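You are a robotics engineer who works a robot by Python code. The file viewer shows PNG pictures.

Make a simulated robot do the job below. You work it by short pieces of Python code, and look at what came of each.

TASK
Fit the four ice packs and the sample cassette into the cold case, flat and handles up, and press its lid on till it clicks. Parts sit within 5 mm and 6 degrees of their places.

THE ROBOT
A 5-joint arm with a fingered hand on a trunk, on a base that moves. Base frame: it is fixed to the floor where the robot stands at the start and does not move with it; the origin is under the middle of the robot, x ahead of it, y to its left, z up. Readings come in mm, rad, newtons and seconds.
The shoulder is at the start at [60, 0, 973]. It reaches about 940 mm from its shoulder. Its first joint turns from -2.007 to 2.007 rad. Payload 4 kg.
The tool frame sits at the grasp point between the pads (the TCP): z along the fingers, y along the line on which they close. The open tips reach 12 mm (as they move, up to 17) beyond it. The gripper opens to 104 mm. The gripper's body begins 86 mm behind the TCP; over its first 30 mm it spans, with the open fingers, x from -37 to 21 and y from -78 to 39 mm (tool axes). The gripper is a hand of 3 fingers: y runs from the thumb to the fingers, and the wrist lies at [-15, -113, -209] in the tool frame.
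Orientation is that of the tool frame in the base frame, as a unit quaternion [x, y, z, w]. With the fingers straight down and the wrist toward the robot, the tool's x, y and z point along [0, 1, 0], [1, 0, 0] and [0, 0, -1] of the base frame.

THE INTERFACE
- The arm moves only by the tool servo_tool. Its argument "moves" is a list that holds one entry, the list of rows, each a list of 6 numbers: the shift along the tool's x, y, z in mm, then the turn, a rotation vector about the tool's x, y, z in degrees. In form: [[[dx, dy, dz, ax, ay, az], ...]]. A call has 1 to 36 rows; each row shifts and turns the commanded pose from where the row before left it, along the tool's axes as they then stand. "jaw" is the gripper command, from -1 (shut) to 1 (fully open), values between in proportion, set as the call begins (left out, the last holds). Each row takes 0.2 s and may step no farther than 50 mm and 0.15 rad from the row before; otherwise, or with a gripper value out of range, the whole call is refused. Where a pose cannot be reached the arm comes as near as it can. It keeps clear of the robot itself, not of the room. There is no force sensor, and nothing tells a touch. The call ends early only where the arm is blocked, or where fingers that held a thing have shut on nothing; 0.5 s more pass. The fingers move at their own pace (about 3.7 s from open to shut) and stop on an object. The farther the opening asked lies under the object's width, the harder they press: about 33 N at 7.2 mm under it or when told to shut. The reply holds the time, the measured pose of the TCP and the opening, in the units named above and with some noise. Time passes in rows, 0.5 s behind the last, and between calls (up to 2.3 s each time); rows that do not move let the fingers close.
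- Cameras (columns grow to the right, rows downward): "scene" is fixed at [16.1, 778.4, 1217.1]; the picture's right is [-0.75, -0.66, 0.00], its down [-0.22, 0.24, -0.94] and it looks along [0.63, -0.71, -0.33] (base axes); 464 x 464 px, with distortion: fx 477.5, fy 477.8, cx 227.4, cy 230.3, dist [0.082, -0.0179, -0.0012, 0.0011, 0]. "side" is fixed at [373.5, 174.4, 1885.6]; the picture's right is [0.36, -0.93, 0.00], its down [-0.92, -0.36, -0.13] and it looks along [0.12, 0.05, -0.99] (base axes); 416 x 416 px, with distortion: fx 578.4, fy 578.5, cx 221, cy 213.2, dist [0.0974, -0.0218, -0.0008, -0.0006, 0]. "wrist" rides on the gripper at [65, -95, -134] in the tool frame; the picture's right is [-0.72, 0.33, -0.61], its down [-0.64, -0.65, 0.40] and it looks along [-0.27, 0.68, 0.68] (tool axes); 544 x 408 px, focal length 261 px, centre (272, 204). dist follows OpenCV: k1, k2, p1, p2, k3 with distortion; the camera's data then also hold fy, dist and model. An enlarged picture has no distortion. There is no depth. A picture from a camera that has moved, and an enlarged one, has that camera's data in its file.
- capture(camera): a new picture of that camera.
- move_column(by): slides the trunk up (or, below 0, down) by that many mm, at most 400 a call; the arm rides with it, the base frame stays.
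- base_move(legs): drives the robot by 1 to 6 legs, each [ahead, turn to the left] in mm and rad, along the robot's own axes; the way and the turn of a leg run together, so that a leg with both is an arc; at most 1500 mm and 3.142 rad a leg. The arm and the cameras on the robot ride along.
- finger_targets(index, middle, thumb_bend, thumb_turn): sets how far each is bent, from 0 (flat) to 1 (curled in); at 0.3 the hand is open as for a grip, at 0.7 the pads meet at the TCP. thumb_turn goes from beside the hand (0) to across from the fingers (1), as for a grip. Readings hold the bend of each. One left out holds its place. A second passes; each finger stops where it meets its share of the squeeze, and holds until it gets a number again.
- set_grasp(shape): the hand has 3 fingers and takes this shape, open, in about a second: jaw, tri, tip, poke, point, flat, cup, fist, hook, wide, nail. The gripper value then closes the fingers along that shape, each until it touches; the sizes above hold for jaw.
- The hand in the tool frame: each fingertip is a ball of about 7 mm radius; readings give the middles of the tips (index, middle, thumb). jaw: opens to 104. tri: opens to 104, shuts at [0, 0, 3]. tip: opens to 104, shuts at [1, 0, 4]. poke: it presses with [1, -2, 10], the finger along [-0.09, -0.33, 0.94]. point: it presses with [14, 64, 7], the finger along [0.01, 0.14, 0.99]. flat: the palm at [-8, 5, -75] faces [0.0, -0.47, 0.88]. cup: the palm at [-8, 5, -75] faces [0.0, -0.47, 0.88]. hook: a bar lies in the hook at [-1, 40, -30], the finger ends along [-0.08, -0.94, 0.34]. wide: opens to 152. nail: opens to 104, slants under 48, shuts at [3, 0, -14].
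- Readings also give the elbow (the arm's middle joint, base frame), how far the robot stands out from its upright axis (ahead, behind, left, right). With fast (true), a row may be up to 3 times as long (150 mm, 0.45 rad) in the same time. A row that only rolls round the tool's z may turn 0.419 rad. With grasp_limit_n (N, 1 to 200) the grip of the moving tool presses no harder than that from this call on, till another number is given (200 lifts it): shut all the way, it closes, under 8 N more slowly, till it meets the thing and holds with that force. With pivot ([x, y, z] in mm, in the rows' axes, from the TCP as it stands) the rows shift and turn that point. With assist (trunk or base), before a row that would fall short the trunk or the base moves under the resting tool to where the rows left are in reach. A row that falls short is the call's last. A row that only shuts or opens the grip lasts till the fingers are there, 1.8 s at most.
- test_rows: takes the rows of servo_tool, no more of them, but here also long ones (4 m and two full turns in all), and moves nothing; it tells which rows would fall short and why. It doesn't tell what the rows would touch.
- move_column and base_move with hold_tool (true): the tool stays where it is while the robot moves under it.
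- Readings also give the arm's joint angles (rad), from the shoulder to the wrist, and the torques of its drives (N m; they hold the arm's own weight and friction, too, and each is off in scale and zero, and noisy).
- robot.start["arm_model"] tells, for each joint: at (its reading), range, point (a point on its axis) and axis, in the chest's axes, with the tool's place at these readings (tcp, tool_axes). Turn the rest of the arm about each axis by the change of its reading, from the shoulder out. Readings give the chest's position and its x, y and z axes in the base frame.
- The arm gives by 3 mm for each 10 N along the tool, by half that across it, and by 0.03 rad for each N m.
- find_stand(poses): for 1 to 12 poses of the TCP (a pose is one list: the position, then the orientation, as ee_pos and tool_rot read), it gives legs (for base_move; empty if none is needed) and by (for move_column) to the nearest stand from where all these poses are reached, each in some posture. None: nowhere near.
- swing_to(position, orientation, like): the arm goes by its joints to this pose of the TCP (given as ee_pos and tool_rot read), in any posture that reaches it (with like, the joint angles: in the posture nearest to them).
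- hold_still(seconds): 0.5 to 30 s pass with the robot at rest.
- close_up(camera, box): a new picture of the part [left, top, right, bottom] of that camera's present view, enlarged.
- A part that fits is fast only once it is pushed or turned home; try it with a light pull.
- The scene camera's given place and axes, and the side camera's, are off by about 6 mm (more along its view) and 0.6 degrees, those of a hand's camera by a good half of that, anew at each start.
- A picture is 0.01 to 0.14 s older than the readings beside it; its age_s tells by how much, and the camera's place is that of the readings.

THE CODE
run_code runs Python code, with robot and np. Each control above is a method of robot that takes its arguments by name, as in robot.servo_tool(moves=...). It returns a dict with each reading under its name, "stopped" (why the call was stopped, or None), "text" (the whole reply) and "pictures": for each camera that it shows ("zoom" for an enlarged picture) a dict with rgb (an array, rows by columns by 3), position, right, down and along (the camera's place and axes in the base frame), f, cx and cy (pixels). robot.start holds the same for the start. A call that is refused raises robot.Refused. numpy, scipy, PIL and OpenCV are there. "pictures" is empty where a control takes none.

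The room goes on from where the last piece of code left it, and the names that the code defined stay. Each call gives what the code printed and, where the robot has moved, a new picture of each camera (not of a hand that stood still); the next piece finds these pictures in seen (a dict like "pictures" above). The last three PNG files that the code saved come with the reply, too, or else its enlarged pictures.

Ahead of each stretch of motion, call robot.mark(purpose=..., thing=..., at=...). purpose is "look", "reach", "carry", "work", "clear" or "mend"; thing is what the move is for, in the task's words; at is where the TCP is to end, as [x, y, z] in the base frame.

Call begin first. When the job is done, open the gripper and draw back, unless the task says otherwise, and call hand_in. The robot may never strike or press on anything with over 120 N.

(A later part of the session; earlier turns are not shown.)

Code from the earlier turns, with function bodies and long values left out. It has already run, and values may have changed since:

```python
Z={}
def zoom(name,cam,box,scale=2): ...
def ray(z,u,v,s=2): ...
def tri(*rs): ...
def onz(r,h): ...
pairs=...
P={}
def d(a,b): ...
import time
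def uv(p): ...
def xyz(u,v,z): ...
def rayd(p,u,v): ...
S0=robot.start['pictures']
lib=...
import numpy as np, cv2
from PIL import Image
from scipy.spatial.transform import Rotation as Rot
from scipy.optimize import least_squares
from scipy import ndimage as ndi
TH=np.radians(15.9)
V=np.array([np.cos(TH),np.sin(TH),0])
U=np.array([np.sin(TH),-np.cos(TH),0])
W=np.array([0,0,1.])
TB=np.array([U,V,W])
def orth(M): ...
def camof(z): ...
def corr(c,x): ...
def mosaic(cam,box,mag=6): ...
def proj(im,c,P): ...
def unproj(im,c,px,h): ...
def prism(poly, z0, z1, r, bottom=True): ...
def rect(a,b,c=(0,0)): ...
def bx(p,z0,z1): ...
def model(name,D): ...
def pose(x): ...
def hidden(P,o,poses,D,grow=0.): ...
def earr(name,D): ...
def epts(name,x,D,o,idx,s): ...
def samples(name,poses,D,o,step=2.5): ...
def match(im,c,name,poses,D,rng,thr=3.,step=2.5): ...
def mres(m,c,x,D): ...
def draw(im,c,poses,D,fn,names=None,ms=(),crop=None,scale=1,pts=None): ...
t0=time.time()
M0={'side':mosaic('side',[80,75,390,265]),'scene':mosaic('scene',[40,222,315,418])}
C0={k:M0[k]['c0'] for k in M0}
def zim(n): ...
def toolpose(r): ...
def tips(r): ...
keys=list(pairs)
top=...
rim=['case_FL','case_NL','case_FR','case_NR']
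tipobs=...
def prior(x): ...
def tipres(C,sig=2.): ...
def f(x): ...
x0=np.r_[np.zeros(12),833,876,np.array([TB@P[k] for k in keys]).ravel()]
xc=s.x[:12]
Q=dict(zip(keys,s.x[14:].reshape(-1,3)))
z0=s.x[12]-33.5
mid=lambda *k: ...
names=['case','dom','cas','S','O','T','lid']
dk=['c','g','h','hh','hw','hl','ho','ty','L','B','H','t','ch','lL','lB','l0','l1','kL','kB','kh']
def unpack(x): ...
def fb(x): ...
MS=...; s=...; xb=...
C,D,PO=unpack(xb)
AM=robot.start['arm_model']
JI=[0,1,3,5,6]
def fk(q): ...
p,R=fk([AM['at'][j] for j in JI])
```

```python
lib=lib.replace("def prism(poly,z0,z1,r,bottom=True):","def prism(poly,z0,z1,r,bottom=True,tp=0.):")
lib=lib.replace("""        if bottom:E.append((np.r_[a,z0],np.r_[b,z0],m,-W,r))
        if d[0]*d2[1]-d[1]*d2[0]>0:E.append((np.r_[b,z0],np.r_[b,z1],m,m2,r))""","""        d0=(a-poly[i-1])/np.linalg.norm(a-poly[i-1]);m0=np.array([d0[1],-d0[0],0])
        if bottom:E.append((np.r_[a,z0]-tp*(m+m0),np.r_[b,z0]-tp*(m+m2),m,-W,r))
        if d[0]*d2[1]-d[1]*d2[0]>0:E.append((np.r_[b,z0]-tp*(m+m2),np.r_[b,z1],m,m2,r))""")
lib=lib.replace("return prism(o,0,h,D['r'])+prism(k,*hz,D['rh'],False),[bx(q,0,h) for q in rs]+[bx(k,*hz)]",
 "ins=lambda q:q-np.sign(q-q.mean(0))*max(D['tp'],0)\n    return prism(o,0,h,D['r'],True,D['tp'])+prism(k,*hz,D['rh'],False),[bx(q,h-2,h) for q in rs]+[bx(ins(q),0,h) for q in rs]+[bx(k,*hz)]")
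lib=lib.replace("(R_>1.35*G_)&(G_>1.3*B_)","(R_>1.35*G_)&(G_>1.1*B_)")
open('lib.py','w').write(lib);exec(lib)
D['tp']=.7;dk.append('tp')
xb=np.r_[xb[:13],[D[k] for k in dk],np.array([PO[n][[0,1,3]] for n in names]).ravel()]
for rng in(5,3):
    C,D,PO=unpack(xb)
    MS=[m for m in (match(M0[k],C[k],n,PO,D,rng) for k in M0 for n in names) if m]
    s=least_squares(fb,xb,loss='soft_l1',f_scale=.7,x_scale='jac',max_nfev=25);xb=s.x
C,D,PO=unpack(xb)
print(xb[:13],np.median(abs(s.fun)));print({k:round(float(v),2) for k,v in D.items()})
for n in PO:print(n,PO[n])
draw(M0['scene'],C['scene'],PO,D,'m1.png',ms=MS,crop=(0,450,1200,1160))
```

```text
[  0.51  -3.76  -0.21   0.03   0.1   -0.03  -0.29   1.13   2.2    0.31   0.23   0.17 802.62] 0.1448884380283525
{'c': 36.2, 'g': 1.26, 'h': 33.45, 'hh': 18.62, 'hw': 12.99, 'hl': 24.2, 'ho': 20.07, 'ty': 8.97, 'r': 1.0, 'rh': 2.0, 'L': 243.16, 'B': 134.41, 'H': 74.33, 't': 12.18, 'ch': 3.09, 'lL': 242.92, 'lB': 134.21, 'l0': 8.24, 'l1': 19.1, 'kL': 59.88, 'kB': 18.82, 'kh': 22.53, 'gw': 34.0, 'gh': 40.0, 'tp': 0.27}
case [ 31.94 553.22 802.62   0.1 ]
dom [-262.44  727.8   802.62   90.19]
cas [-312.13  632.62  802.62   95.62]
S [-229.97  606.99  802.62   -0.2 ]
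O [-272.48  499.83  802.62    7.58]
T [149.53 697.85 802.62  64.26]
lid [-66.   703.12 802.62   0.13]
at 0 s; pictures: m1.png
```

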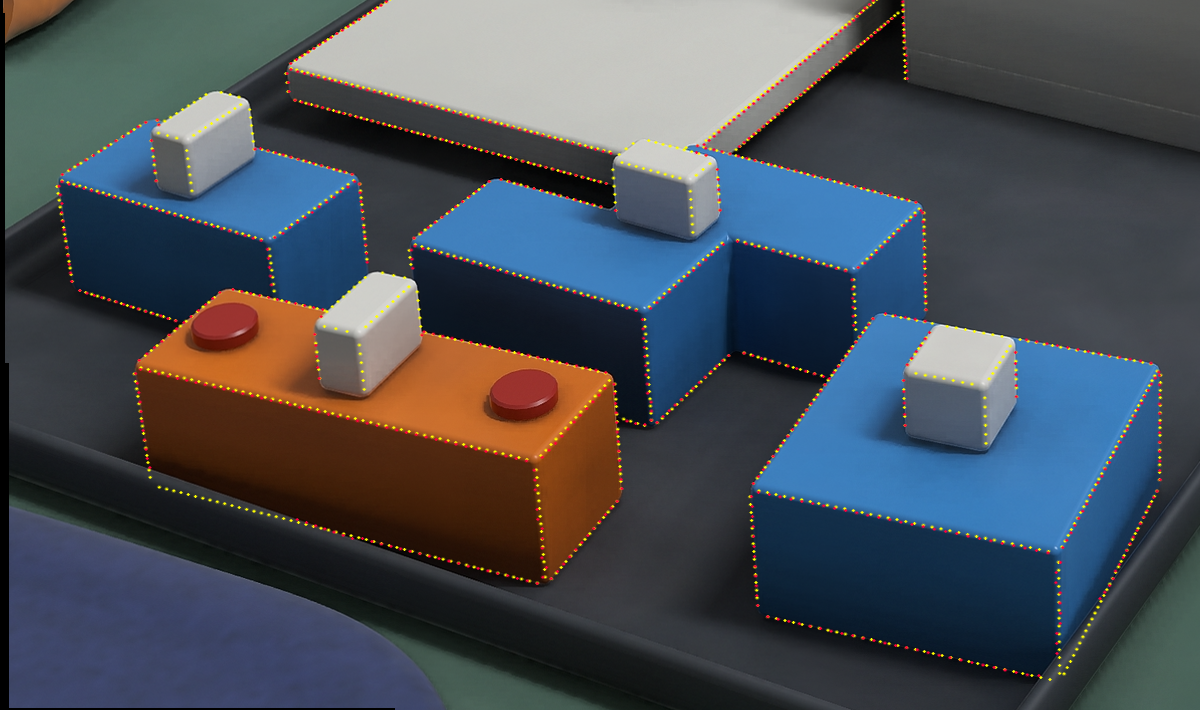

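```python
lib2='''
WR=np.array([-15.1,-113.4,-209.2]);AX=np.array([0,.6018,.7986])
LOG=[]
def toolpose(r): return TB@np.array(r['ee_pos']),TB@Rot.from_quat(r['tool_rot']).as_matrix()
def shoulder(r): return TB@(np.array(r['chest position'])+60*np.array(r['chest axes'][0]))
def basep(r):
    x,y,h=r['robot x, y, heading'];return np.r_[(TB@[x,y,0])[:2],(np.degrees(h-TH)+90)%360-90]
def Rtool(yaw,phi=0,pitch=0):
    R0=np.array([[-1,0,0],[0,1,0],[0,0,-1.]])
    return Rot.from_euler('z',yaw,degrees=True).as_matrix()@R0@Rot.from_euler('XY',[pitch,phi],degrees=True).as_matrix()
def angs(R):
    y=R[:,1];yaw=np.degrees(np.arctan2(-y[0],y[1]));e=Rot.from_matrix(Rtool(yaw).T@R).as_euler('XYZ',degrees=True);return np.array([yaw,e[1],e[0]])
def offplane(p,R,sh):
    w=p+R@WR-sh;a=R@AX;n=np.array([-w[1],w[0],0]);return np.degrees(np.arcsin(a@n/np.linalg.norm(n)))
from scipy.optimize import brentq
def phi_for(p,yaw,sh,pitch=0): return brentq(lambda f:offplane(p,Rtool(yaw,f,pitch),sh),-60,60)
def yaw_for(p,phi,sh,pitch=0):
    a=np.degrees(np.arctan2(-(p-sh)[0],(p-sh)[1]));return brentq(lambda y:offplane(p,Rtool(y,phi,pitch),sh),a-60,a+60)
def show(r):
    global last
    last=r;LOG.append(r);p,R=toolpose(r)
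    print('t',r['t'],'stop',r['stopped'],'| tcp',p,'yaw,phi,pitch',angs(R),'open',r['opening'],'| base',basep(r),'sh',shoulder(r))
    print('  q',r['joint angles'],'tau',r['joint torques'],'tips',r['fingertips'],'bend',r['bend'])
    if r['stopped']:print(r['text'])
    return r
def rows_from(poses):
    out=[]
    for (p0,R0),(p1,R1) in zip(poses[:-1],poses[1:]):
        out.append([float(round(q,3)) for q in np.r_[R0.T@(p1-p0),np.degrees(Rot.from_matrix(R0.T@R1).as_rotvec())]])
    return out
def curve(pts,n,rad=40,ease=True):
    pts=[np.array(p,float) for p in pts];d=[pts[0]]
    for a,b,c in zip(pts[:-2],pts[1:-1],pts[2:]):
        la,lc=np.linalg.norm(a-b),np.linalg.norm(c-b);A=b+(a-b)*min(rad/la,.5);Cc=b+(c-b)*min(rad/lc,.5)
        d+=[(1-t)**2*A+2*t*(1-t)*b+t*t*Cc for t in np.linspace(0,1,12)]
    d=np.array(d+[pts[-1]]);s=np.r_[0,np.cumsum(np.linalg.norm(np.diff(d,axis=0),axis=1)+1e-9)];s/=s[-1]
    v=np.minimum(np.minimum(np.arange(n)+.7,np.arange(n)[::-1]+.7)/2.5,1) if ease else np.ones(n);t=np.r_[0,np.cumsum(v)]/v.sum()
    return np.stack([np.interp(t,s,d[:,k]) for k in range(3)],1),t
def plan(way,n,yaw=None,phi=None,pitch=0,rad=40,start=None,ease=True):
    p0,R0=start if start is not None else toolpose(last);sh=shoulder(last);a0=angs(R0)
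    Pp,t=curve([p0]+list(way),n,rad,ease)
    if phi is None: phi=phi_for(Pp[-1],yaw,sh,pitch) if yaw is not None else a0[1]
    poses=[]
    for p,s in zip(Pp,t):
        f=a0[1]+(phi-a0[1])*s;pt=a0[2]+(pitch-a0[2])*s;poses.append((p,Rtool(yaw_for(p,f,sh,pt),f,pt)))
    print('plan end',poses[-1][0],angs(poses[-1][1]),'start mismatch',round(angs(poses[0][1])[0]-a0[0],2))
    return rows_from(poses)
def mark(purpose,thing,p): robot.mark(purpose=purpose,thing=thing,at=[float(round(q,1)) for q in TB.T@np.array(p,float)])
def simlegs(b,legs,n=1):
    b=np.array(b,float);tr=[b.copy()]
    for s,a in legs:
        for _ in range(n):
            h=np.radians(b[2]);aa=a/n;L=s/n*np.sinc(aa/2/np.pi);b=b+[-L*np.sin(h+aa/2),L*np.cos(h+aa/2),np.degrees(aa)];tr.append(b.copy())
    return np.array(tr)
def sh_of(b): h=np.radians(b[2]);return b[:2]+60*np.array([-np.sin(h),np.cos(h)])
'''
open('lib2.py','w').write(lib2);exec(lib2)
show(robot.start)
qs=np.radians([33.9,48,66,88])
legs=[[float(-60*np.log(np.sin(b)/np.sin(a))),float(b-a)] for a,b in zip(qs[:-1],qs[1:])]
b1=simlegs(basep(last),legs)[-1];print(legs,b1,sh_of(b1))
def toL(b,shu,v=50):
    turn=np.radians(90-b[2])
    s=least_squares(lambda x:sh_of(simlegs(b,[[x[0],turn],[x[1],0]])[-1])-[shu,v],[200,0]).x
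    return [[float(s[0]),float(turn)],[float(s[1]),0.]]
print(toL(b1,-242))
mark('reach','sample cassette',[-314.6,632.4,850])
r=show(robot.base_move(legs=legs,hold_tool=True));print(r['text'])
print(toL(basep(last),-242))
```

```text
t 0.0 stop None | tcp [ 483.89  471.89 1018.5 ] yaw,phi,pitch [-50.11   0.31   0.1 ] open 103.8 | base [ -0.98  -0.14 -15.9 ] sh [ 16.25  57.76 972.4 ]
  q [0.592, 0.367, 0.0, 1.443, 0.0, 0.686, 0.007] tau [0.37, -16.5, 0.02, -11.53, 0.23, -0.59, 0.1] tips [[5.8, 57.8, 3.1], [-11.5, 59.1, 3.9], [-0.3, -59.7, 2.3]] bend [0.3, 0.3, 0.3, 0.97]
[[-17.21933289217198, 0.2460914245312006], [-12.386531461720185, 0.3141592653589793], [-5.38876702434889, 0.38397243543875237]] [  0.38 -34.11  38.2 ] [-36.73  13.04]
[[199.27979023271726, 0.9040805525330627], [9.155900897157354, 0.0]]
t 8.9 stop None | tcp [ 481.03  474.26 1019.6 ] yaw,phi,pitch [-49.69   0.1   -0.05] open 103.8 | base [ -3.05 -35.52  37.56] sh [-36.2   13.19 972.11]
  q [1.522, 0.595, 0.0, 1.094, 0.0, 0.808, 0.003] tau [0.79, -20.36, 0.13, -11.48, 0.19, -0.65, 0.07] tips [[5.8, 57.8, 3.1], [-11.5, 59.1, 3.9], [-0.3, -59.7, 2.3]] bend [0.3, 0.3, 0.3, 0.97]
t: 8.9
ee_pos: [587.9, -332.7, 1019.6]
tool_rot: [0.882, 0.471, 0.001, 0.0]
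opening: 103.8
shape: jaw
bend: [0.3, 0.3, 0.3, 0.97]
fingertips: [[5.8, 57.8, 3.1], [-11.5, 59.1, 3.9], [-0.3, -59.7, 2.3]]
joint angles: [1.522, 0.595, 0.0, 1.094, 0.0, 0.808, 0.003]
joint torques: [0.79, -20.36, 0.13, -11.48, 0.19, -0.65, 0.07]
elbow: [189.8, -81.6, 1235.7]
trunk travel left (down, up): [-486.0, 504.0]
robot x, y, heading: [-35.0, -6.8, 0.933]
stands out: [286.0, 286.0, 326.0, 766.0]
chest position: [-32.8, -9.9, 972.1]
chest axes: [[0.5928, 0.8054, 0.0001], [-0.8054, 0.5928, 0.0001], [0.0, -0.0001, 1.0]]
[[200.48734551572707, 0.915303677861995], [5.308474129173425, 0.0]]
at 9 s; pictures: scene, wrist, side
```

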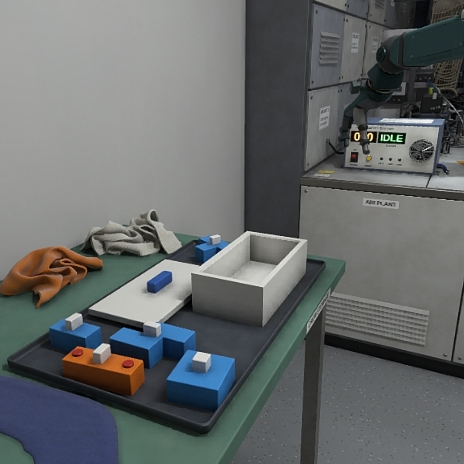

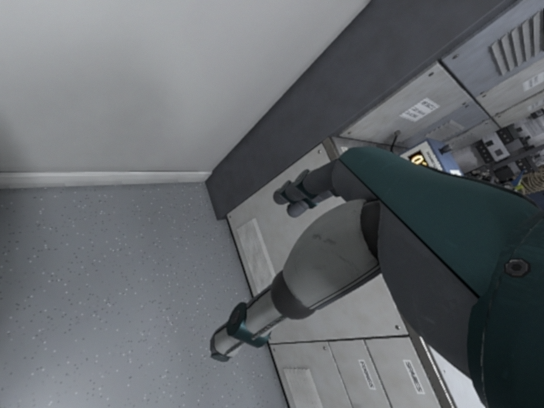

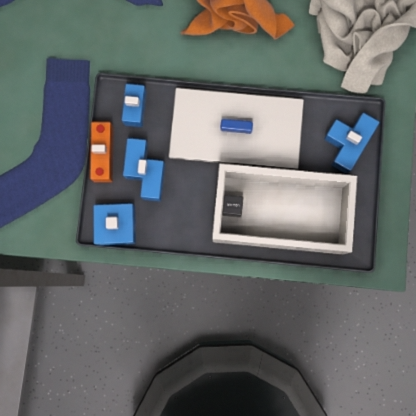

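```python
mark('reach','sample cassette',[-314.6,632.4,850])
r=show(robot.base_move(legs=[[205.,0.9153]]))
```

```text
t 11.8 stop None | tcp [-290.05  743.72 1018.5 ] yaw,phi,pitch [2.9  0.09 0.07] open 103.5 | base [-176.69   54.28   90.33] sh [-237.29   54.9   971.89]
  q [1.522, 0.592, 0.0, 1.098, 0.0, 0.805, 0.003] tau [0.57, -19.77, -0.03, -11.91, 0.19, -0.55, 0.11] tips [[5.8, 57.8, 3.1], [-11.5, 59.1, 3.9], [-0.3, -59.7, 2.3]] bend [0.3, 0.3, 0.3, 0.97]
at 12 s; pictures: scene, wrist, side
```

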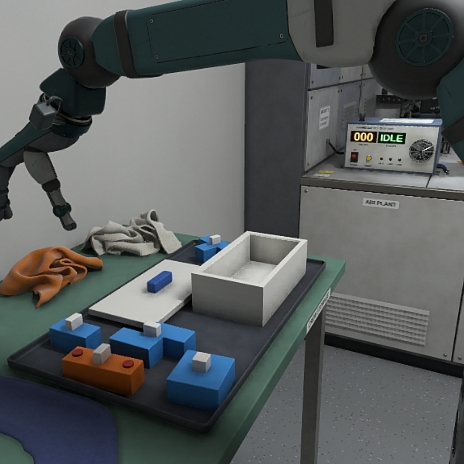

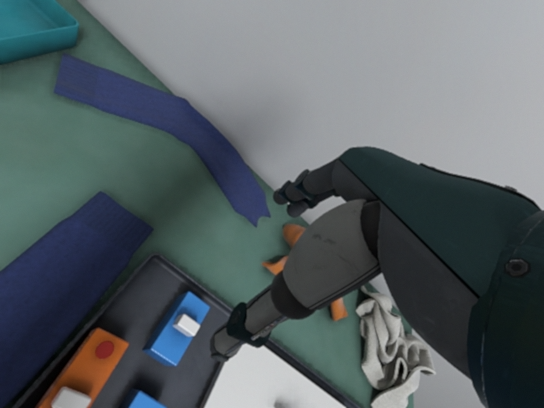

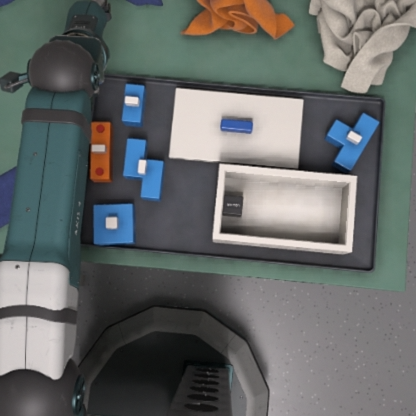

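```python
lib3='''
def rawpx(cam,P):
    S=robot.start['pictures'][cam];q=(np.atleast_2d(P)-C[cam]['o'])@C[cam]['R'].T;x=q[:,:2]/q[:,2:];r2=(x**2).sum(1,keepdims=True)
    return x*(1+S['dist'][0]*r2+S['dist'][1]*r2**2)*S['f']+[S['cx'],S['cy']]
def around(cam,P,m=10,mag=6):
    q=rawpx(cam,P);return mosaic(cam,np.r_[q.min(0)-m,q.max(0)+m],mag)
def avg(n=8):
    global last
    rs=[robot.capture(camera='side') for _ in range(n)];r=dict(last);r.update({k:v for k,v in rs[-1].items() if k!='pictures'})
    for k in('ee_pos','fingertips','chest position','robot x, y, heading','joint torques'):
        if k in rs[0]: r[k]=np.round(np.mean([q[k] for q in rs],0),3).tolist()
    if 'tool_rot' in rs[0]: r['tool_rot']=Rot.from_quat([q['tool_rot'] for q in rs]).mean().as_quat().tolist()
    last=r;return rs
def wristim(box=None):
    z=(robot.close_up(camera='wrist',box=box)['pictures']['zoom'] if box else robot.capture(camera='wrist')['pictures']['wrist'])
    return dict(rgb=z['rgb'],f=z['f'],cx=z['cx'],cy=z['cy'],cam='wrist',c0=camof(z))
'''
open('lib3.py','w').write(lib3);exec(lib3)
rs=avg(4)
for q in rs: print(q.get('ee_pos'),q.get('tool_rot'),q.get('chest position'),q.get('joint torques'))
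print(rs[0]['text'])
tp=tips(last)
a=around('scene',tp,15);draw(a,C['scene'],PO,D,'m1.png',names=[],pts=[(p,7) for p in tp])
w=wristim([20,260,220,408]);draw(w,w['c0'],PO,D,'m2.png',scale=2)
H1=(dict(last),a,w)
```

```text
None None None None
None None None None
None None None None
None None None None
taken
at 12 s; pictures: m1.png, m2.png
```

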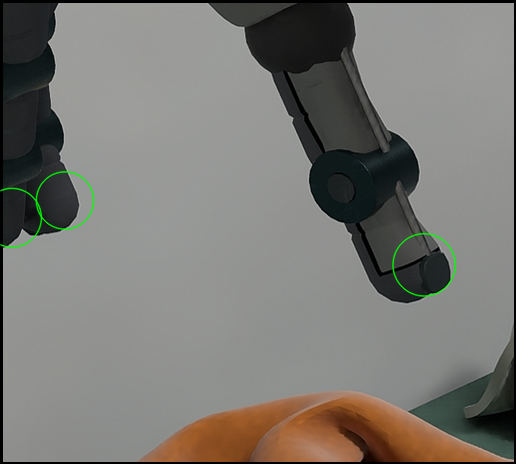

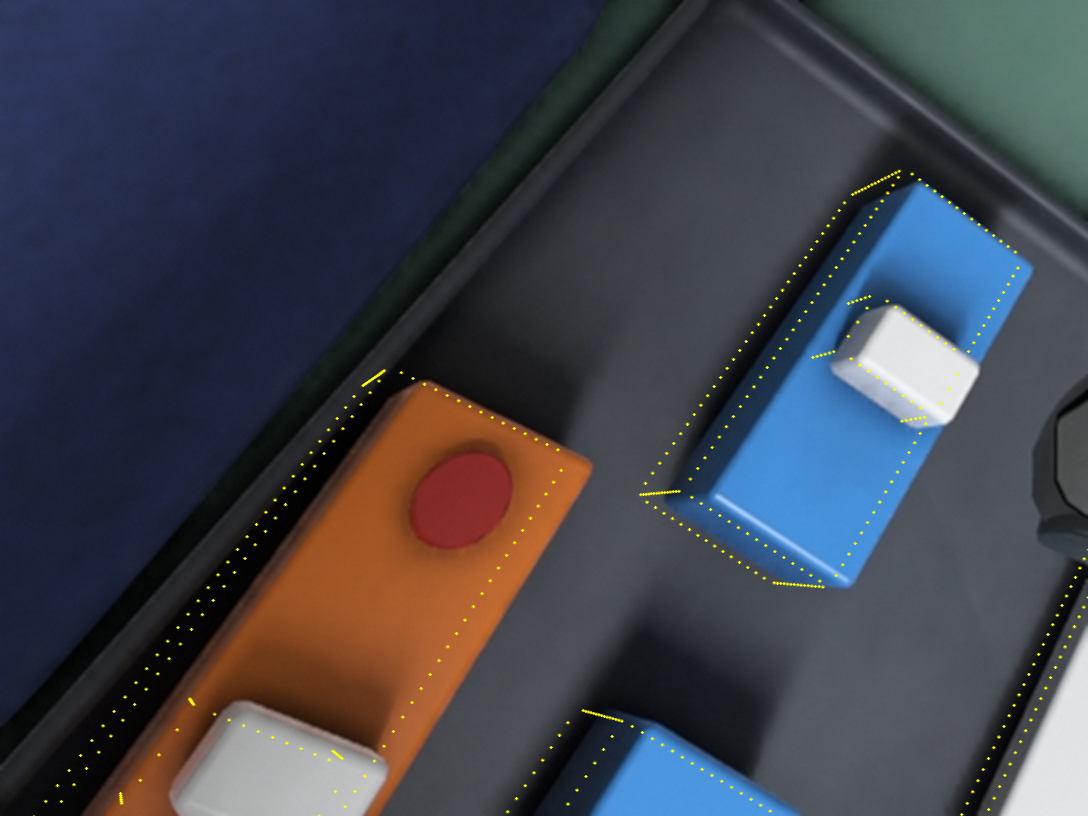

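```python
def fitcam(ims,c0,poses,names,x0=None,rngs=(14,7,4,3),sig=(5,.5)):
    x=np.zeros(6) if x0 is None else np.array(x0,float)
    for rng in rngs:
        c=corr(c0,x);ms=[m for m in(match(im,c,n,poses,D,rng) for im in ims for n in names) if m]
        s=least_squares(lambda x:np.concatenate([x[:3]/sig[0],x[3:]/sig[1]]+[mres(m,corr(c0,x),poses[m['name']],D) for m in ms]),x,loss='soft_l1',f_scale=.7);x=s.x
    print('cam fit',x,'med',np.median(abs(s.fun)),len(s.fun));return x,ms
w2=wristim([180,260,380,408])
x,ms=fitcam([w,w2],w['c0'],PO,['dom','cas','S','lid'],[-4,0,0,0,0,0])
draw(w,corr(w['c0'],x),PO,D,'m2.png',scale=2,ms=ms)
H1=(dict(last),a,[w,w2],x)
w3=wristim([190,160,400,370]);draw(w3,w3['c0'],PO,D,'m3.png',names=[],pts=[(p,7) for p in tp],scale=2)
OFF=np.array([-4,1.5,-2.])
g=PO['cas'][:3]+2.5*Rtool(5.62)[:,0];g[2]=884
rows=plan([g-OFF+[0,0,50],g-OFF],11,yaw=5.62)
print(robot.test_rows(moves=[rows])['text'])
```

```text
cam fit [-6.33 -1.76  5.21  0.02 -0.08 -0.3 ] med 0.15858006913996484 405
plan end [-310.62  630.88  886.  ] [5.62 0.1  0.  ] start mismatch 0.09
every row is in reach
fingertips at the last pose, as now bent (base frame): [[573.0, 498.0, 884.0], [581.0, 483.0, 883.0], [467.0, 450.0, 884.0]]
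at 12 s; pictures: scene, wrist, side, m2.png, m3.png
```

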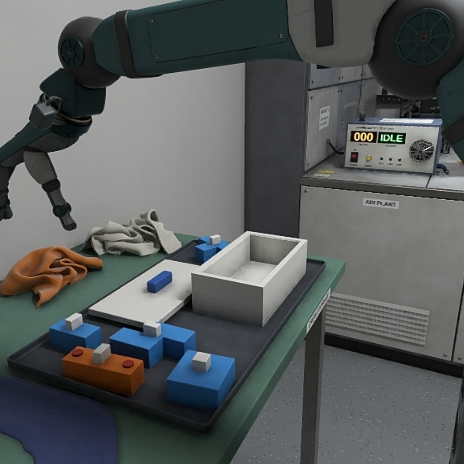

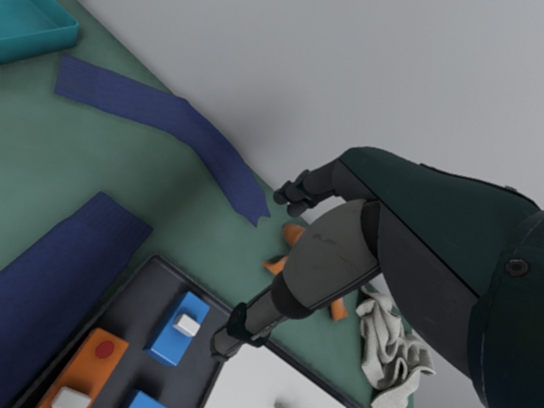

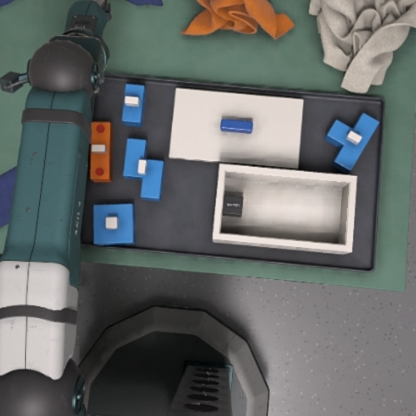

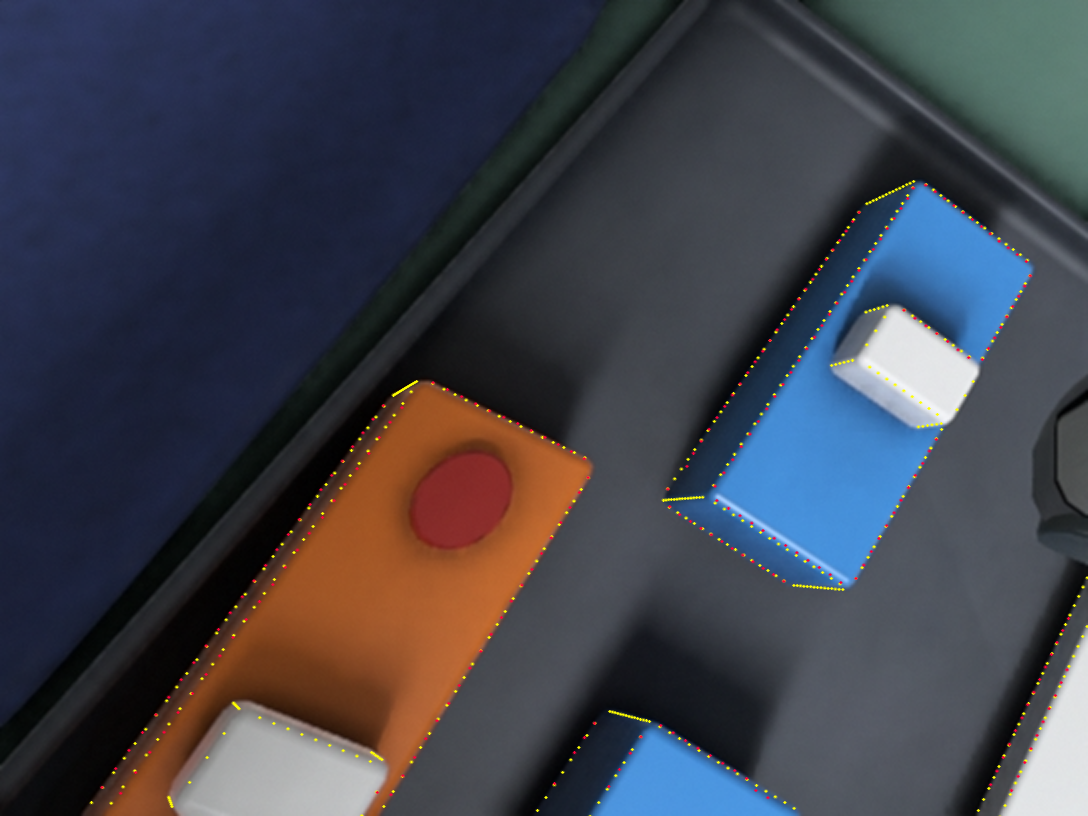

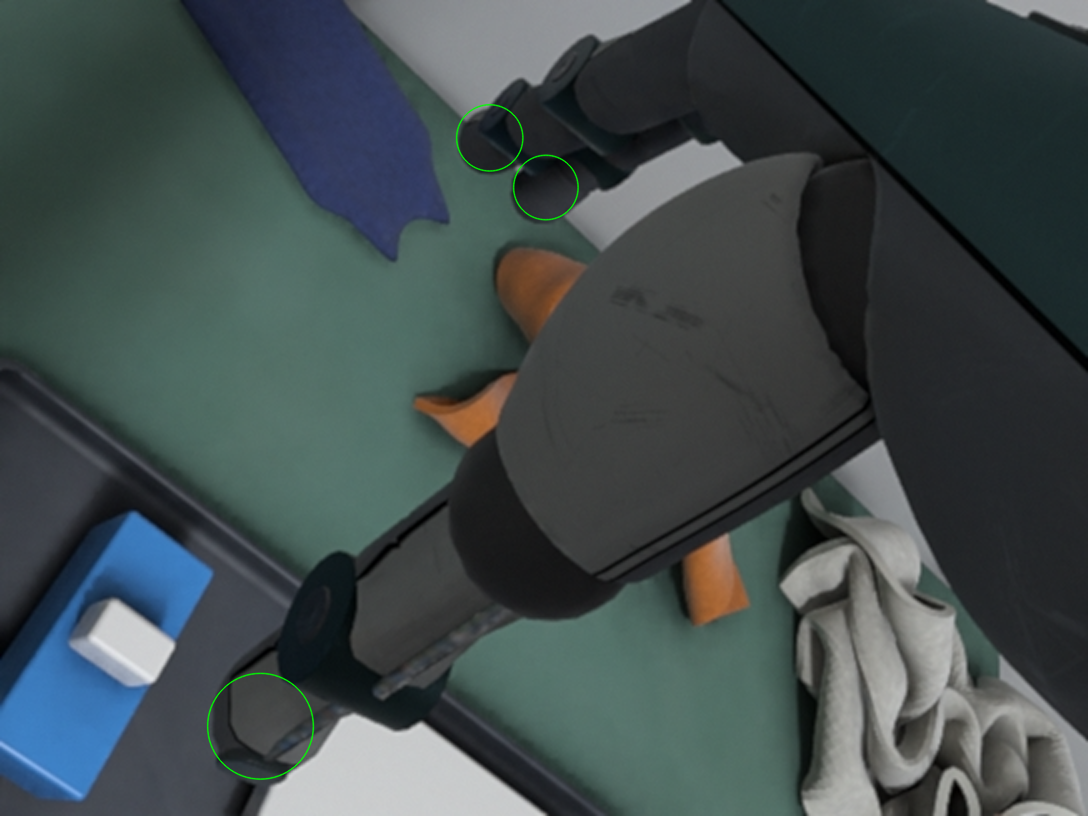

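```python
OFF=np.array([-6,.5,2.])
jaw=lambda w:float(-1+2*w/104)
g=PO['cas'][:3]+2.5*Rtool(5.62)[:,0];g[2]=880
rows=plan([g-OFF+[0,0,50],g-OFF],12,yaw=5.62)
mark('reach','sample cassette',g-OFF-[0,0,28])
r=show(robot.servo_tool(moves=[rows],jaw=jaw(34)))
tp=tips(last)
a=around('scene',np.r_[tp,[PO['cas'][:3]]],25);draw(a,C['scene'],PO,D,'m1.png',names=['cas'],pts=[(p+OFF,7) for p in tp])
b=around('side',np.r_[tp,[PO['cas'][:3]]],15);draw(b,C['side'],PO,D,'m2.png',names=['cas'],pts=[(p+OFF,7) for p in tp],scale=2)
w=wristim([110,170,350,408]);draw(w,w['c0'],PO,D,'m3.png',names=[],scale=2,pts=[(p,7) for p in tp])
H2=(dict(last),a,b,w)
```

```text
plan end [-308.62  631.88  878.  ] [ 5.62 -0.04 -0.  ] start mismatch 0.09
t 14.6 stop None | tcp [-308.71  633.3   878.1 ] yaw,phi,pitch [ 5.19  0.13 -0.19] open 34.9 | base [-176.69   54.28   90.33] sh [-237.07   54.94  971.9 ]
  q [1.48, 0.389, 0.0, 1.831, 0.0, 0.274, 0.005] tau [0.92, -16.51, -0.09, -10.24, 0.19, -0.63, 0.09] tips [[4.8, 25.0, 3.2], [-11.2, 24.4, 4.0], [-0.2, -25.3, 2.5]] bend [0.57, 0.57, 0.56, 1.0]
at 15 s; pictures: scene, wrist, side, m1.png, m2.png, m3.png
```

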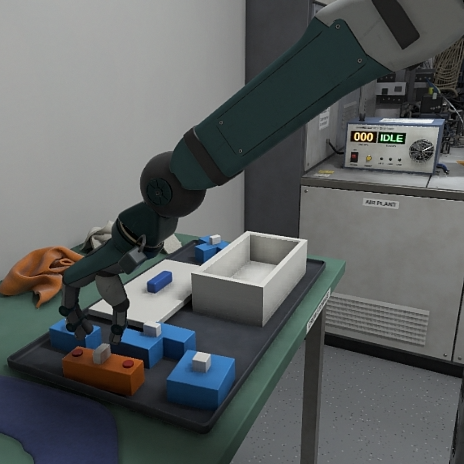

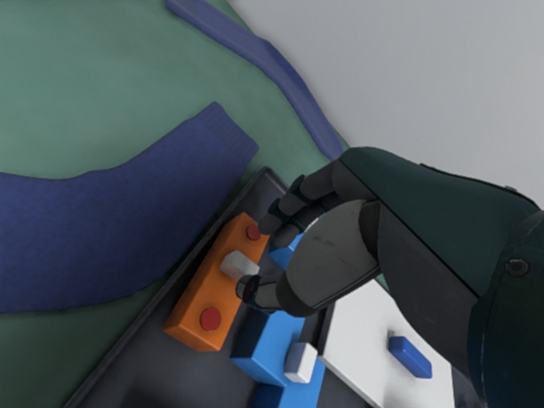

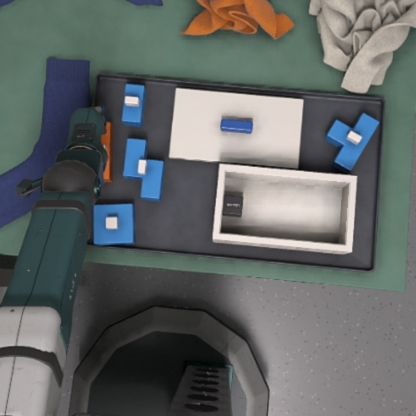

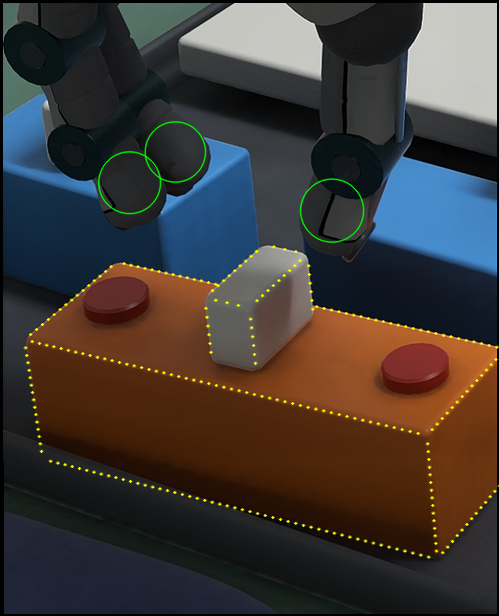

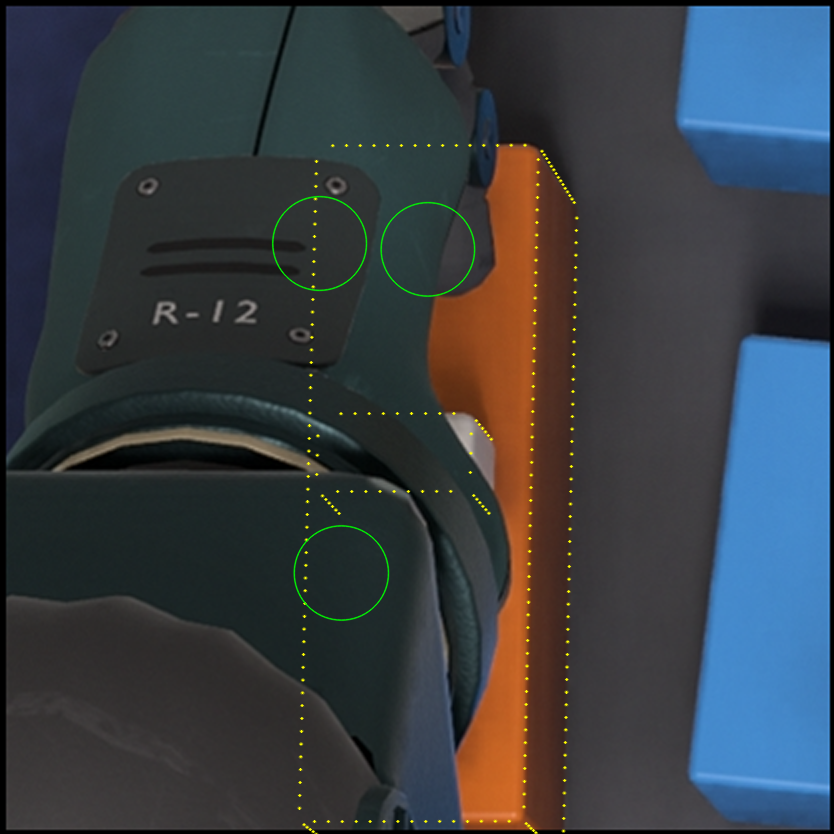

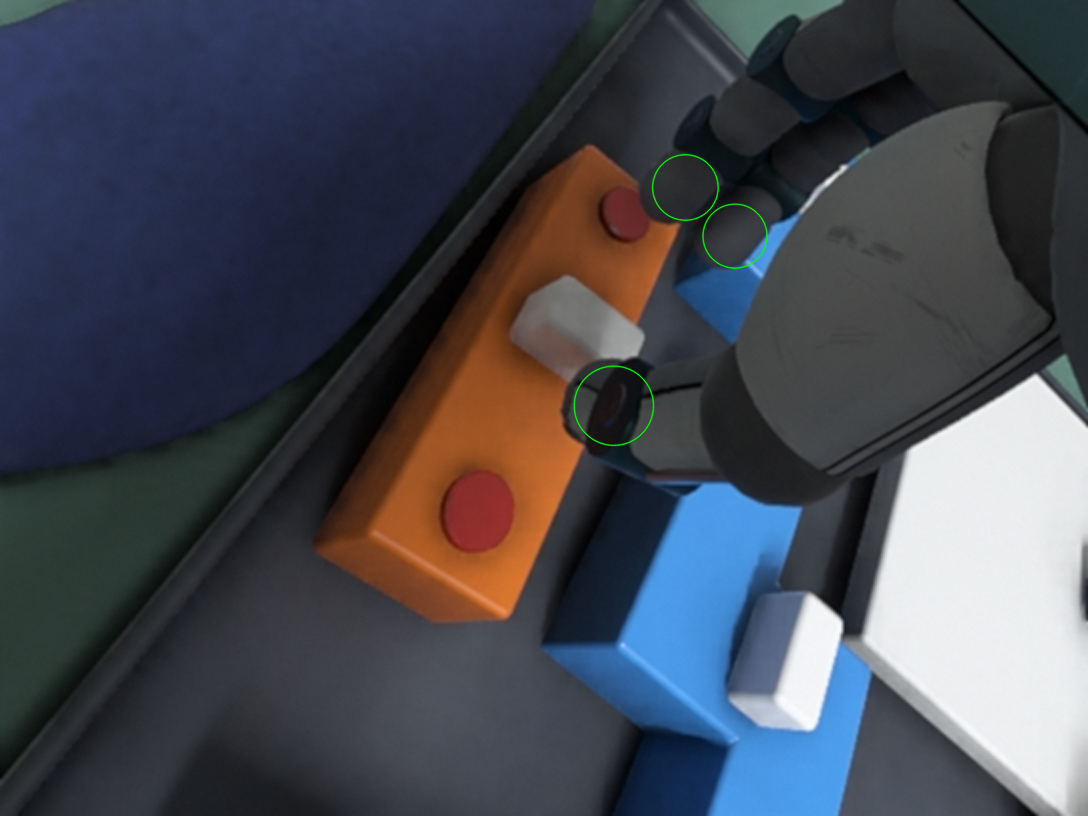

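```python
x,ms=fitcam([w],w['c0'],PO,['cas','S','lid'],[-5,-2,5,0,0,-.3],rngs=(8,5,3,3))
draw(w,corr(w['c0'],x),PO,D,'m2.png',scale=2,ms=ms)
def tool_by_wrist(r,c0,x):
    p,R=toolpose(r);M=Rot.from_rotvec(np.radians(x[3:])).as_matrix();return c0['o']+x[:3]+M@(p-c0['o']),M@R
for r_,c0,x_ in[(H1[0],H1[2][0]['c0'],H1[3]),(last,w['c0'],x)]:
    p,R=toolpose(r_);pv,Rv=tool_by_wrist(r_,c0,x_);print(pv-p,angs(Rv),'cam in tool',R.T@(c0['o']-p),Rot.from_matrix(c0['R']@R).as_euler('xyz',degrees=True))
H2=H2+(x,)
print('handle in tool',Rv.T@(PO['cas'][:3]+[0,0,D['h']]-pv))
```

```text
cam fit [-6.79 -2.05  5.6   0.02 -0.27 -0.43] med 0.1460601269614084 410
[-5.62 -2.03  5.33] [2.6  0.01 0.05] cam in tool [  64.61  -94.96 -134.08] [  45.25   15.75 -138.4 ]
[-5.39 -2.43  5.91] [ 4.76 -0.15 -0.19] cam in tool [  65.11  -95.03 -133.47] [  44.98   15.48 -138.35]
handle in tool [-1.99  1.42 47.96]
at 15 s; pictures: m2.png
```

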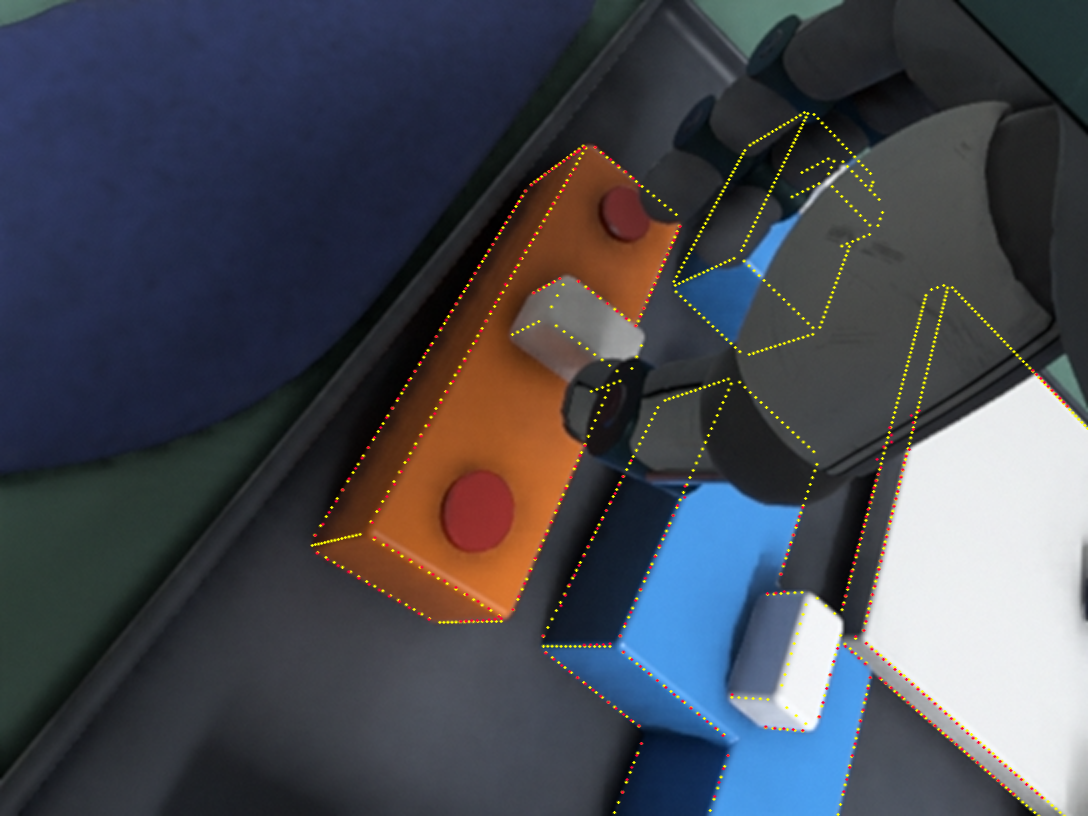

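```python
OFF=np.array([-4.6,1.,1.9])
g=np.array([-315.6,632.7,851.2])
mark('reach','sample cassette',g-OFF)
r=show(robot.servo_tool(moves=[plan([g-OFF+[0,0,14],g-OFF],5,yaw=5.62,rad=8)]))
r=show(robot.servo_tool(moves=[[[0]*6]],jaw=-1,grasp_limit_n=25))
lib4='''
def fitpart(name,x0,ims,rngs=(10,6,4,3),sig=(5,5,5,3,3,3),others=None,quiet=False):
    x0=np.r_[x0,np.zeros(6-len(x0))];x=x0.copy()
    for rng in rngs:
        po=dict(PO if others is None else others);po[name]=x
        ms=[(m,c) for m,c in((match(im,c,name,po,D,rng,step=1.5),c) for im,c in ims) if m]
        s=least_squares(lambda x:np.concatenate([(x-x0)/sig]+[mres(m,c,x,D) for m,c in ms]),x,loss='soft_l1',f_scale=.7);x=s.x
    cov=np.linalg.inv(s.jac.T@s.jac)
    if not quiet:print('fit',name,x,'sd',np.sqrt(np.diag(cov)),'med',round(float(np.median(abs(s.fun))),2),[len(m['q']) for m,c in ms])
    return x,[m for m,c in ms]
def corners(name,x):
    t,R=pose(x);A=earr(name,D)[0];return A@R.T+t
def look(name,x0,cams=('scene','side'),m=8,**k):
    global IMS
    IMS=[(around(c,corners(name,x0),m),C[c]) for c in cams]
    x,ms=fitpart(name,x0,IMS,**k);sheet(name,x,IMS,ms);return x
def sheet(name,x,ims,ms,fn='fit.png'):
    po=dict(PO);po[name]=x;a=[]
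    for im,c in ims:
        draw(im,c,po,D,'/tmp/t.bmp',names=[name,'case'] if name!='case' else [name],ms=ms);a.append(np.array(Image.open('/tmp/t.bmp')))
    h=max(q.shape[0] for q in a);Image.fromarray(np.concatenate([np.pad(q,((0,h-q.shape[0]),(0,0),(0,0))) for q in a],1)).save(fn)
def x_of(t,R):
    z=R[:,2];ax=np.cross(W,z);rv=ax/max(np.linalg.norm(ax),1e-12)*np.arccos(np.clip(z[2],-1,1));Rz=Rot.from_rotvec(-rv).as_matrix()@R
    return np.r_[t,np.degrees(np.arctan2(Rz[1,0],Rz[0,0])),np.degrees(rv[:2])]
def carried(x,r0,r1):
    p0,R0=toolpose(r0) if isinstance(r0,dict) else r0;p1,R1=toolpose(r1) if isinstance(r1,dict) else r1;t,R=pose(x);M=R1@R0.T;return x_of(p1+M@(t+OFFn()-p0)-OFFn(),M@R)
def OFFn(): return -OFF
'''
open('lib4.py','w').write(lib4);exec(lib4)
xg=look('cas',PO['cas']);print(PO['cas'])
```

```text
plan end [-311.   631.7  849.3] [5.62 0.14 0.  ] start mismatch 0.2
t 15.8 stop None | tcp [-310.15  631.53  850.8 ] yaw,phi,pitch [5.54 0.19 0.13] open 34.7 | base [-176.69   54.28   90.33] sh [-237.07   54.94  971.91]
  q [1.475, 0.429, 0.0, 1.861, 0.0, 0.204, 0.002] tau [-0.35, -15.0, 0.04, -9.29, 0.25, -0.51, 0.11] tips [[4.8, 25.0, 3.2], [-11.2, 24.4, 4.0], [-0.2, -25.3, 2.5]] bend [0.57, 0.57, 0.56, 1.0]
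t 17.9 stop None | tcp [-311.33  630.31  849.7 ] yaw,phi,pitch [ 5.54  0.16 -0.03] open 9.3 | base [-176.69   54.28   90.33] sh [-237.1    54.84  971.9 ]
  q [1.475, 0.429, 0.0, 1.862, 0.0, 0.202, 0.0] tau [0.61, -15.81, -0.2, -9.31, 0.26, -0.5, 0.1] tips [[5.5, 10.7, 2.0], [-9.5, 11.5, 3.7], [-1.0, -10.5, 1.5]] bend [0.68, 0.67, 0.66, 1.0]
fit cas [-312.31  632.75  802.82   93.83    0.13   -0.29] sd [0.06 0.06 0.06 0.07 0.07 0.16] med 0.31 [245, 141]
[-312.13  632.62  802.62   95.62]
at 18 s; pictures: scene, wrist, side, fit.png
```

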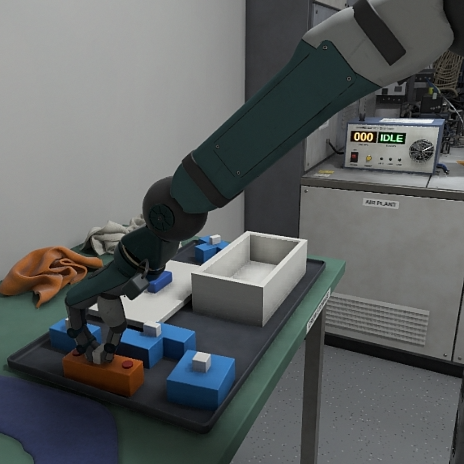

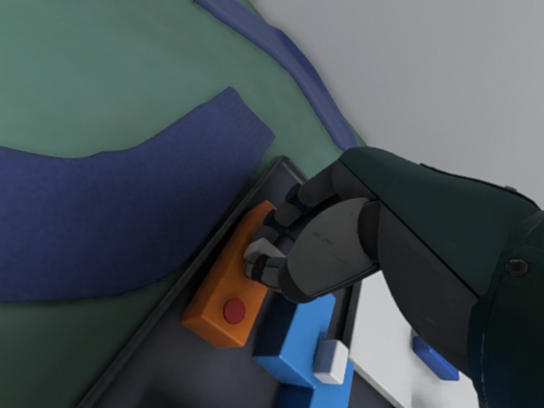

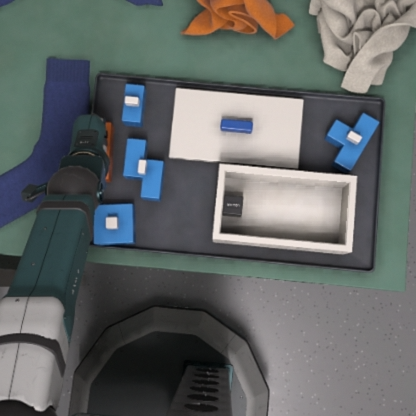

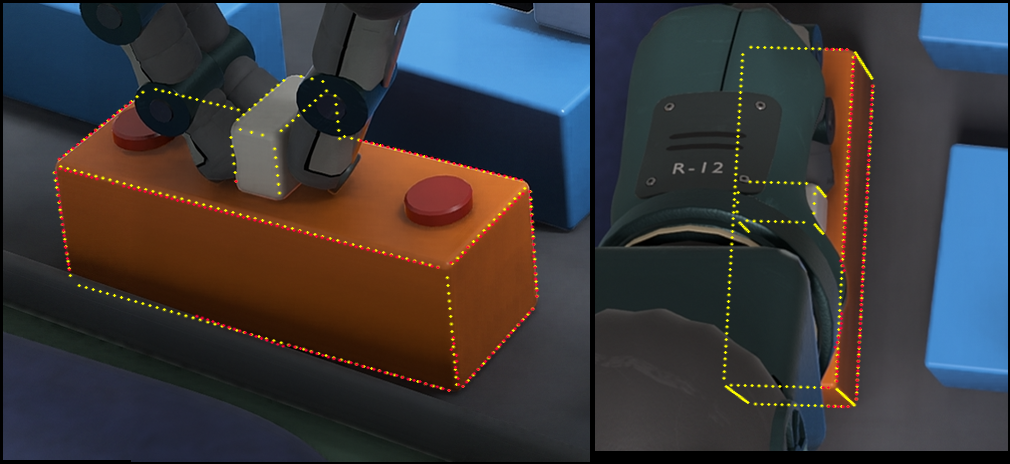

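```python
rg=last;p,R=toolpose(last)
mark('carry','sample cassette',[91,585,861])
r=show(robot.servo_tool(moves=[plan([p+[0,0,108]],7,phi=0)]))
xl=look('cas',carried(xg,rg,last));print('pred',carried(xg,rg,last));rl=last
def fkw(r):
    p,R=fk([r['joint angles'][j] for j in JI]);A=orth(np.array(r['chest axes']).T);return TB@(np.array(r['chest position'])+A@p),TB@A@R
for q in LOG: p,R=toolpose(q);pf,Rf=fkw(q);print(p-pf,angs(R)-angs(Rf),angs(Rf))
```

```text
plan end [-311.33  630.31  957.7 ] [ 5.86  0.   -0.  ] start mismatch 0.09
t 19.6 stop None | tcp [-309.96  631.48  957.3 ] yaw,phi,pitch [ 5.54  0.16 -0.03] open 8.9 | base [-176.69   54.28   90.33] sh [-237.07   54.94  971.9 ]
  q [1.477, 0.284, 0.0, 1.738, 0.0, 0.473, 0.002] tau [0.63, -15.12, -0.13, -12.13, 0.25, -0.6, 0.06] tips [[5.1, 11.5, 3.4], [-9.5, 11.5, 3.7], [0.7, -11.1, 1.8]] bend [0.68, 0.67, 0.66, 1.0]
fit cas [-312.24  631.95  910.17   92.48   -1.15    0.28] sd [0.07 0.06 0.04 0.08 0.06 0.15] med 0.26 [207, 118]
pred [-310.94  633.92  910.42   93.83    0.13   -0.29]
[ 1.22  0.14 -0.45] [0.03 0.07 0.08] [-50.13   0.24   0.01]
[2.07 0.42 1.38] [-0.11 -0.01 -0.13] [-49.59   0.11   0.08]
[-1.82 -0.01 -0.02] [0.07 0.   0.11] [ 2.84  0.09 -0.04]
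[-1.86  0.22 -0.06] [ 0.04 -0.04 -0.1 ] [ 5.16  0.17 -0.09]
[-0.69  0.62  0.29] [-0.04  0.12  0.22] [ 5.58  0.07 -0.1 ]
[-1.92 -0.5  -0.66] [-0.13  0.16  0.13] [ 5.67 -0.   -0.16]
[-1.69  0.77  0.18] [0.08 0.09 0.01] [ 5.47  0.07 -0.04]
at 20 s; pictures: scene, wrist, side, fit.png
```

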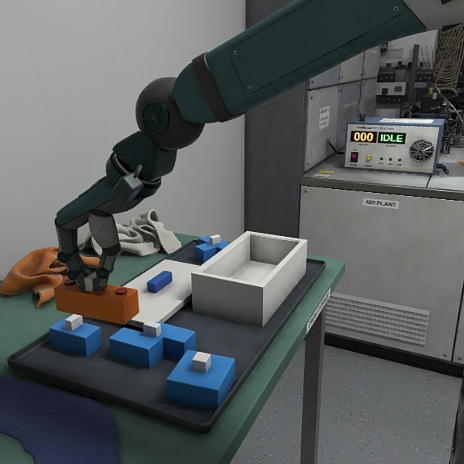

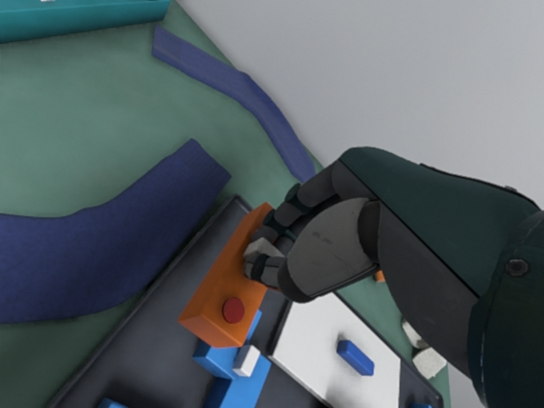

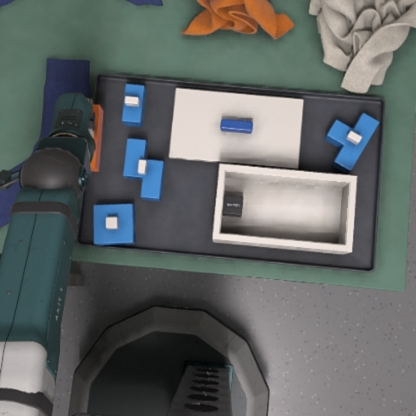

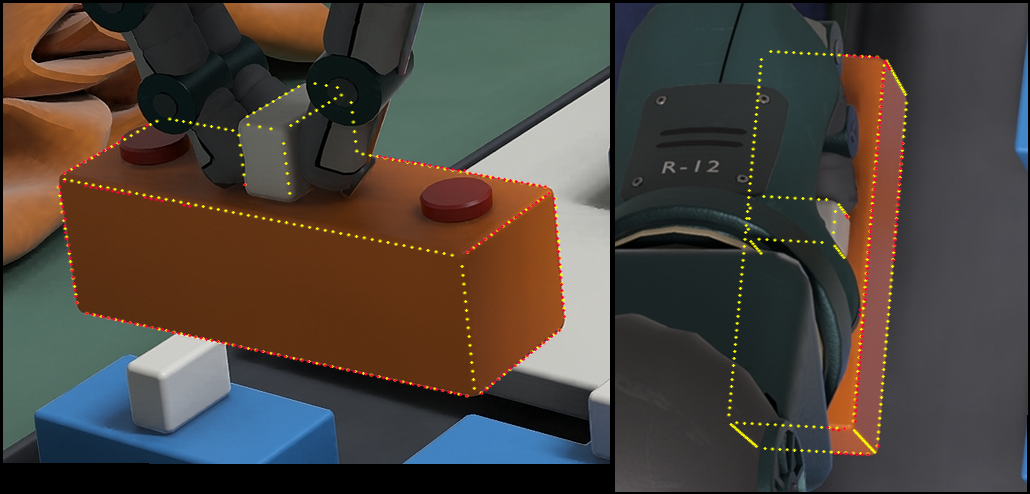

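```python
lib5='''
def basep(r):
    c=TB@np.array(r['chest position']);a=TB@np.array(r['chest axes'][0]);return np.array([c[0],c[1],(np.degrees(np.arctan2(-a[0],a[1]))+90)%360-90])
def R2(a): a=np.radians(a);return np.array([[np.cos(a),-np.sin(a)],[np.sin(a),np.cos(a)]])
def incase(du,dv,z,yaw):
    c=PO['case'];return np.r_[c[:2]+R2(c[3])@[du,dv],z,c[3]+yaw,0,0]
def rel(x):
    c=PO['case'];return np.r_[R2(-c[3])@(x[:2]-c[:2]),x[2]-c[2],x[3]-c[3],x[4:]]
def wrap(a): return (a+180)%360-180
def base_goal(x,xt):
    b=basep(last);d=wrap(xt[3]-x[3]);return np.r_[xt[:2]-OFF[:2]+R2(d)@(b[:2]-(x[:2]-OFF[:2])),b[2]+d]
def corner_legs(b,goal,Rr):
    th=np.radians(goal[2]-b[2]);mk=lambda s:[[float(s[0]),0.],[float(-Rr*th),float(th)],[float(s[1]),0.]]
    return mk(least_squares(lambda s:simlegs(b,mk(s))[-1][:2]-goal[:2],[0,0]).x)
def clearance(b,legs):
    tr=simlegs(b,legs,30);d=np.hypot(np.maximum(tr[:,0]-279,0),np.maximum(429-tr[:,1],0));print('table',d.min().round(0),'wall',(1043-tr[:,1].max()).round(0),'umin',tr[:,0].min().round(0),'vmin',tr[:,1].min().round(0),'end',tr[-1]);return tr
'''
open('lib5.py','w').write(lib5);exec(lib5)
c=D['c'];ZF=PO['case'][2]+12.1
TG={'cas':(1.5*c,c,180),'dom':(-2*c,c,180),'S':(0,0,0),'O':(2*c,-.5*c,0),'T':(-1.5*c,-c+c/4,0)}
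xt=incase(1.5*c,c,ZF,180);goal=base_goal(xl,xt);print(xt,goal)
legs=corner_legs(basep(last),goal,400);print(legs);tr=clearance(basep(last),legs)
# floor map from the start pictures
us,vs=np.meshgrid(np.arange(-800,1300,3.),np.arange(1100,-500,-3.));G=np.stack([us,vs,0*us],-1).reshape(-1,3);outs=[]
for k in('wrist','side','scene'):
    p=S0[k];cc=camof(p);q=(G-cc['o'])@cc['R'].T;px=q[:,:2]/np.maximum(q[:,2:],1)*p['f']+[p['cx'],p['cy']]
    im=cv2.remap(p['rgb'],px[:,0].reshape(us.shape).astype('f4'),px[:,1].reshape(us.shape).astype('f4'),1)
    for b in tr[::10]: cv2.circle(im,(int((b[0]+800)/3),int((1100-b[1])/3)),100,(255,255,0),1)
    outs.append(im[:,200:])
Image.fromarray(np.concatenate(outs,1)).save('m1.png')
```

```text
[ 86.18 589.52 814.72 180.1    0.     0.  ] [671.52 695.11 177.8 ]
[[-440.3591686964296, 0.0], [-611.7389929781757, 1.5293474824454394], [-254.18919505728203, 0.0]]
table 368.0 wall 348.0 umin -177.0 vmin 55.0 end [671.52 695.11 177.8 ]
at 20 s; pictures: m1.png
```

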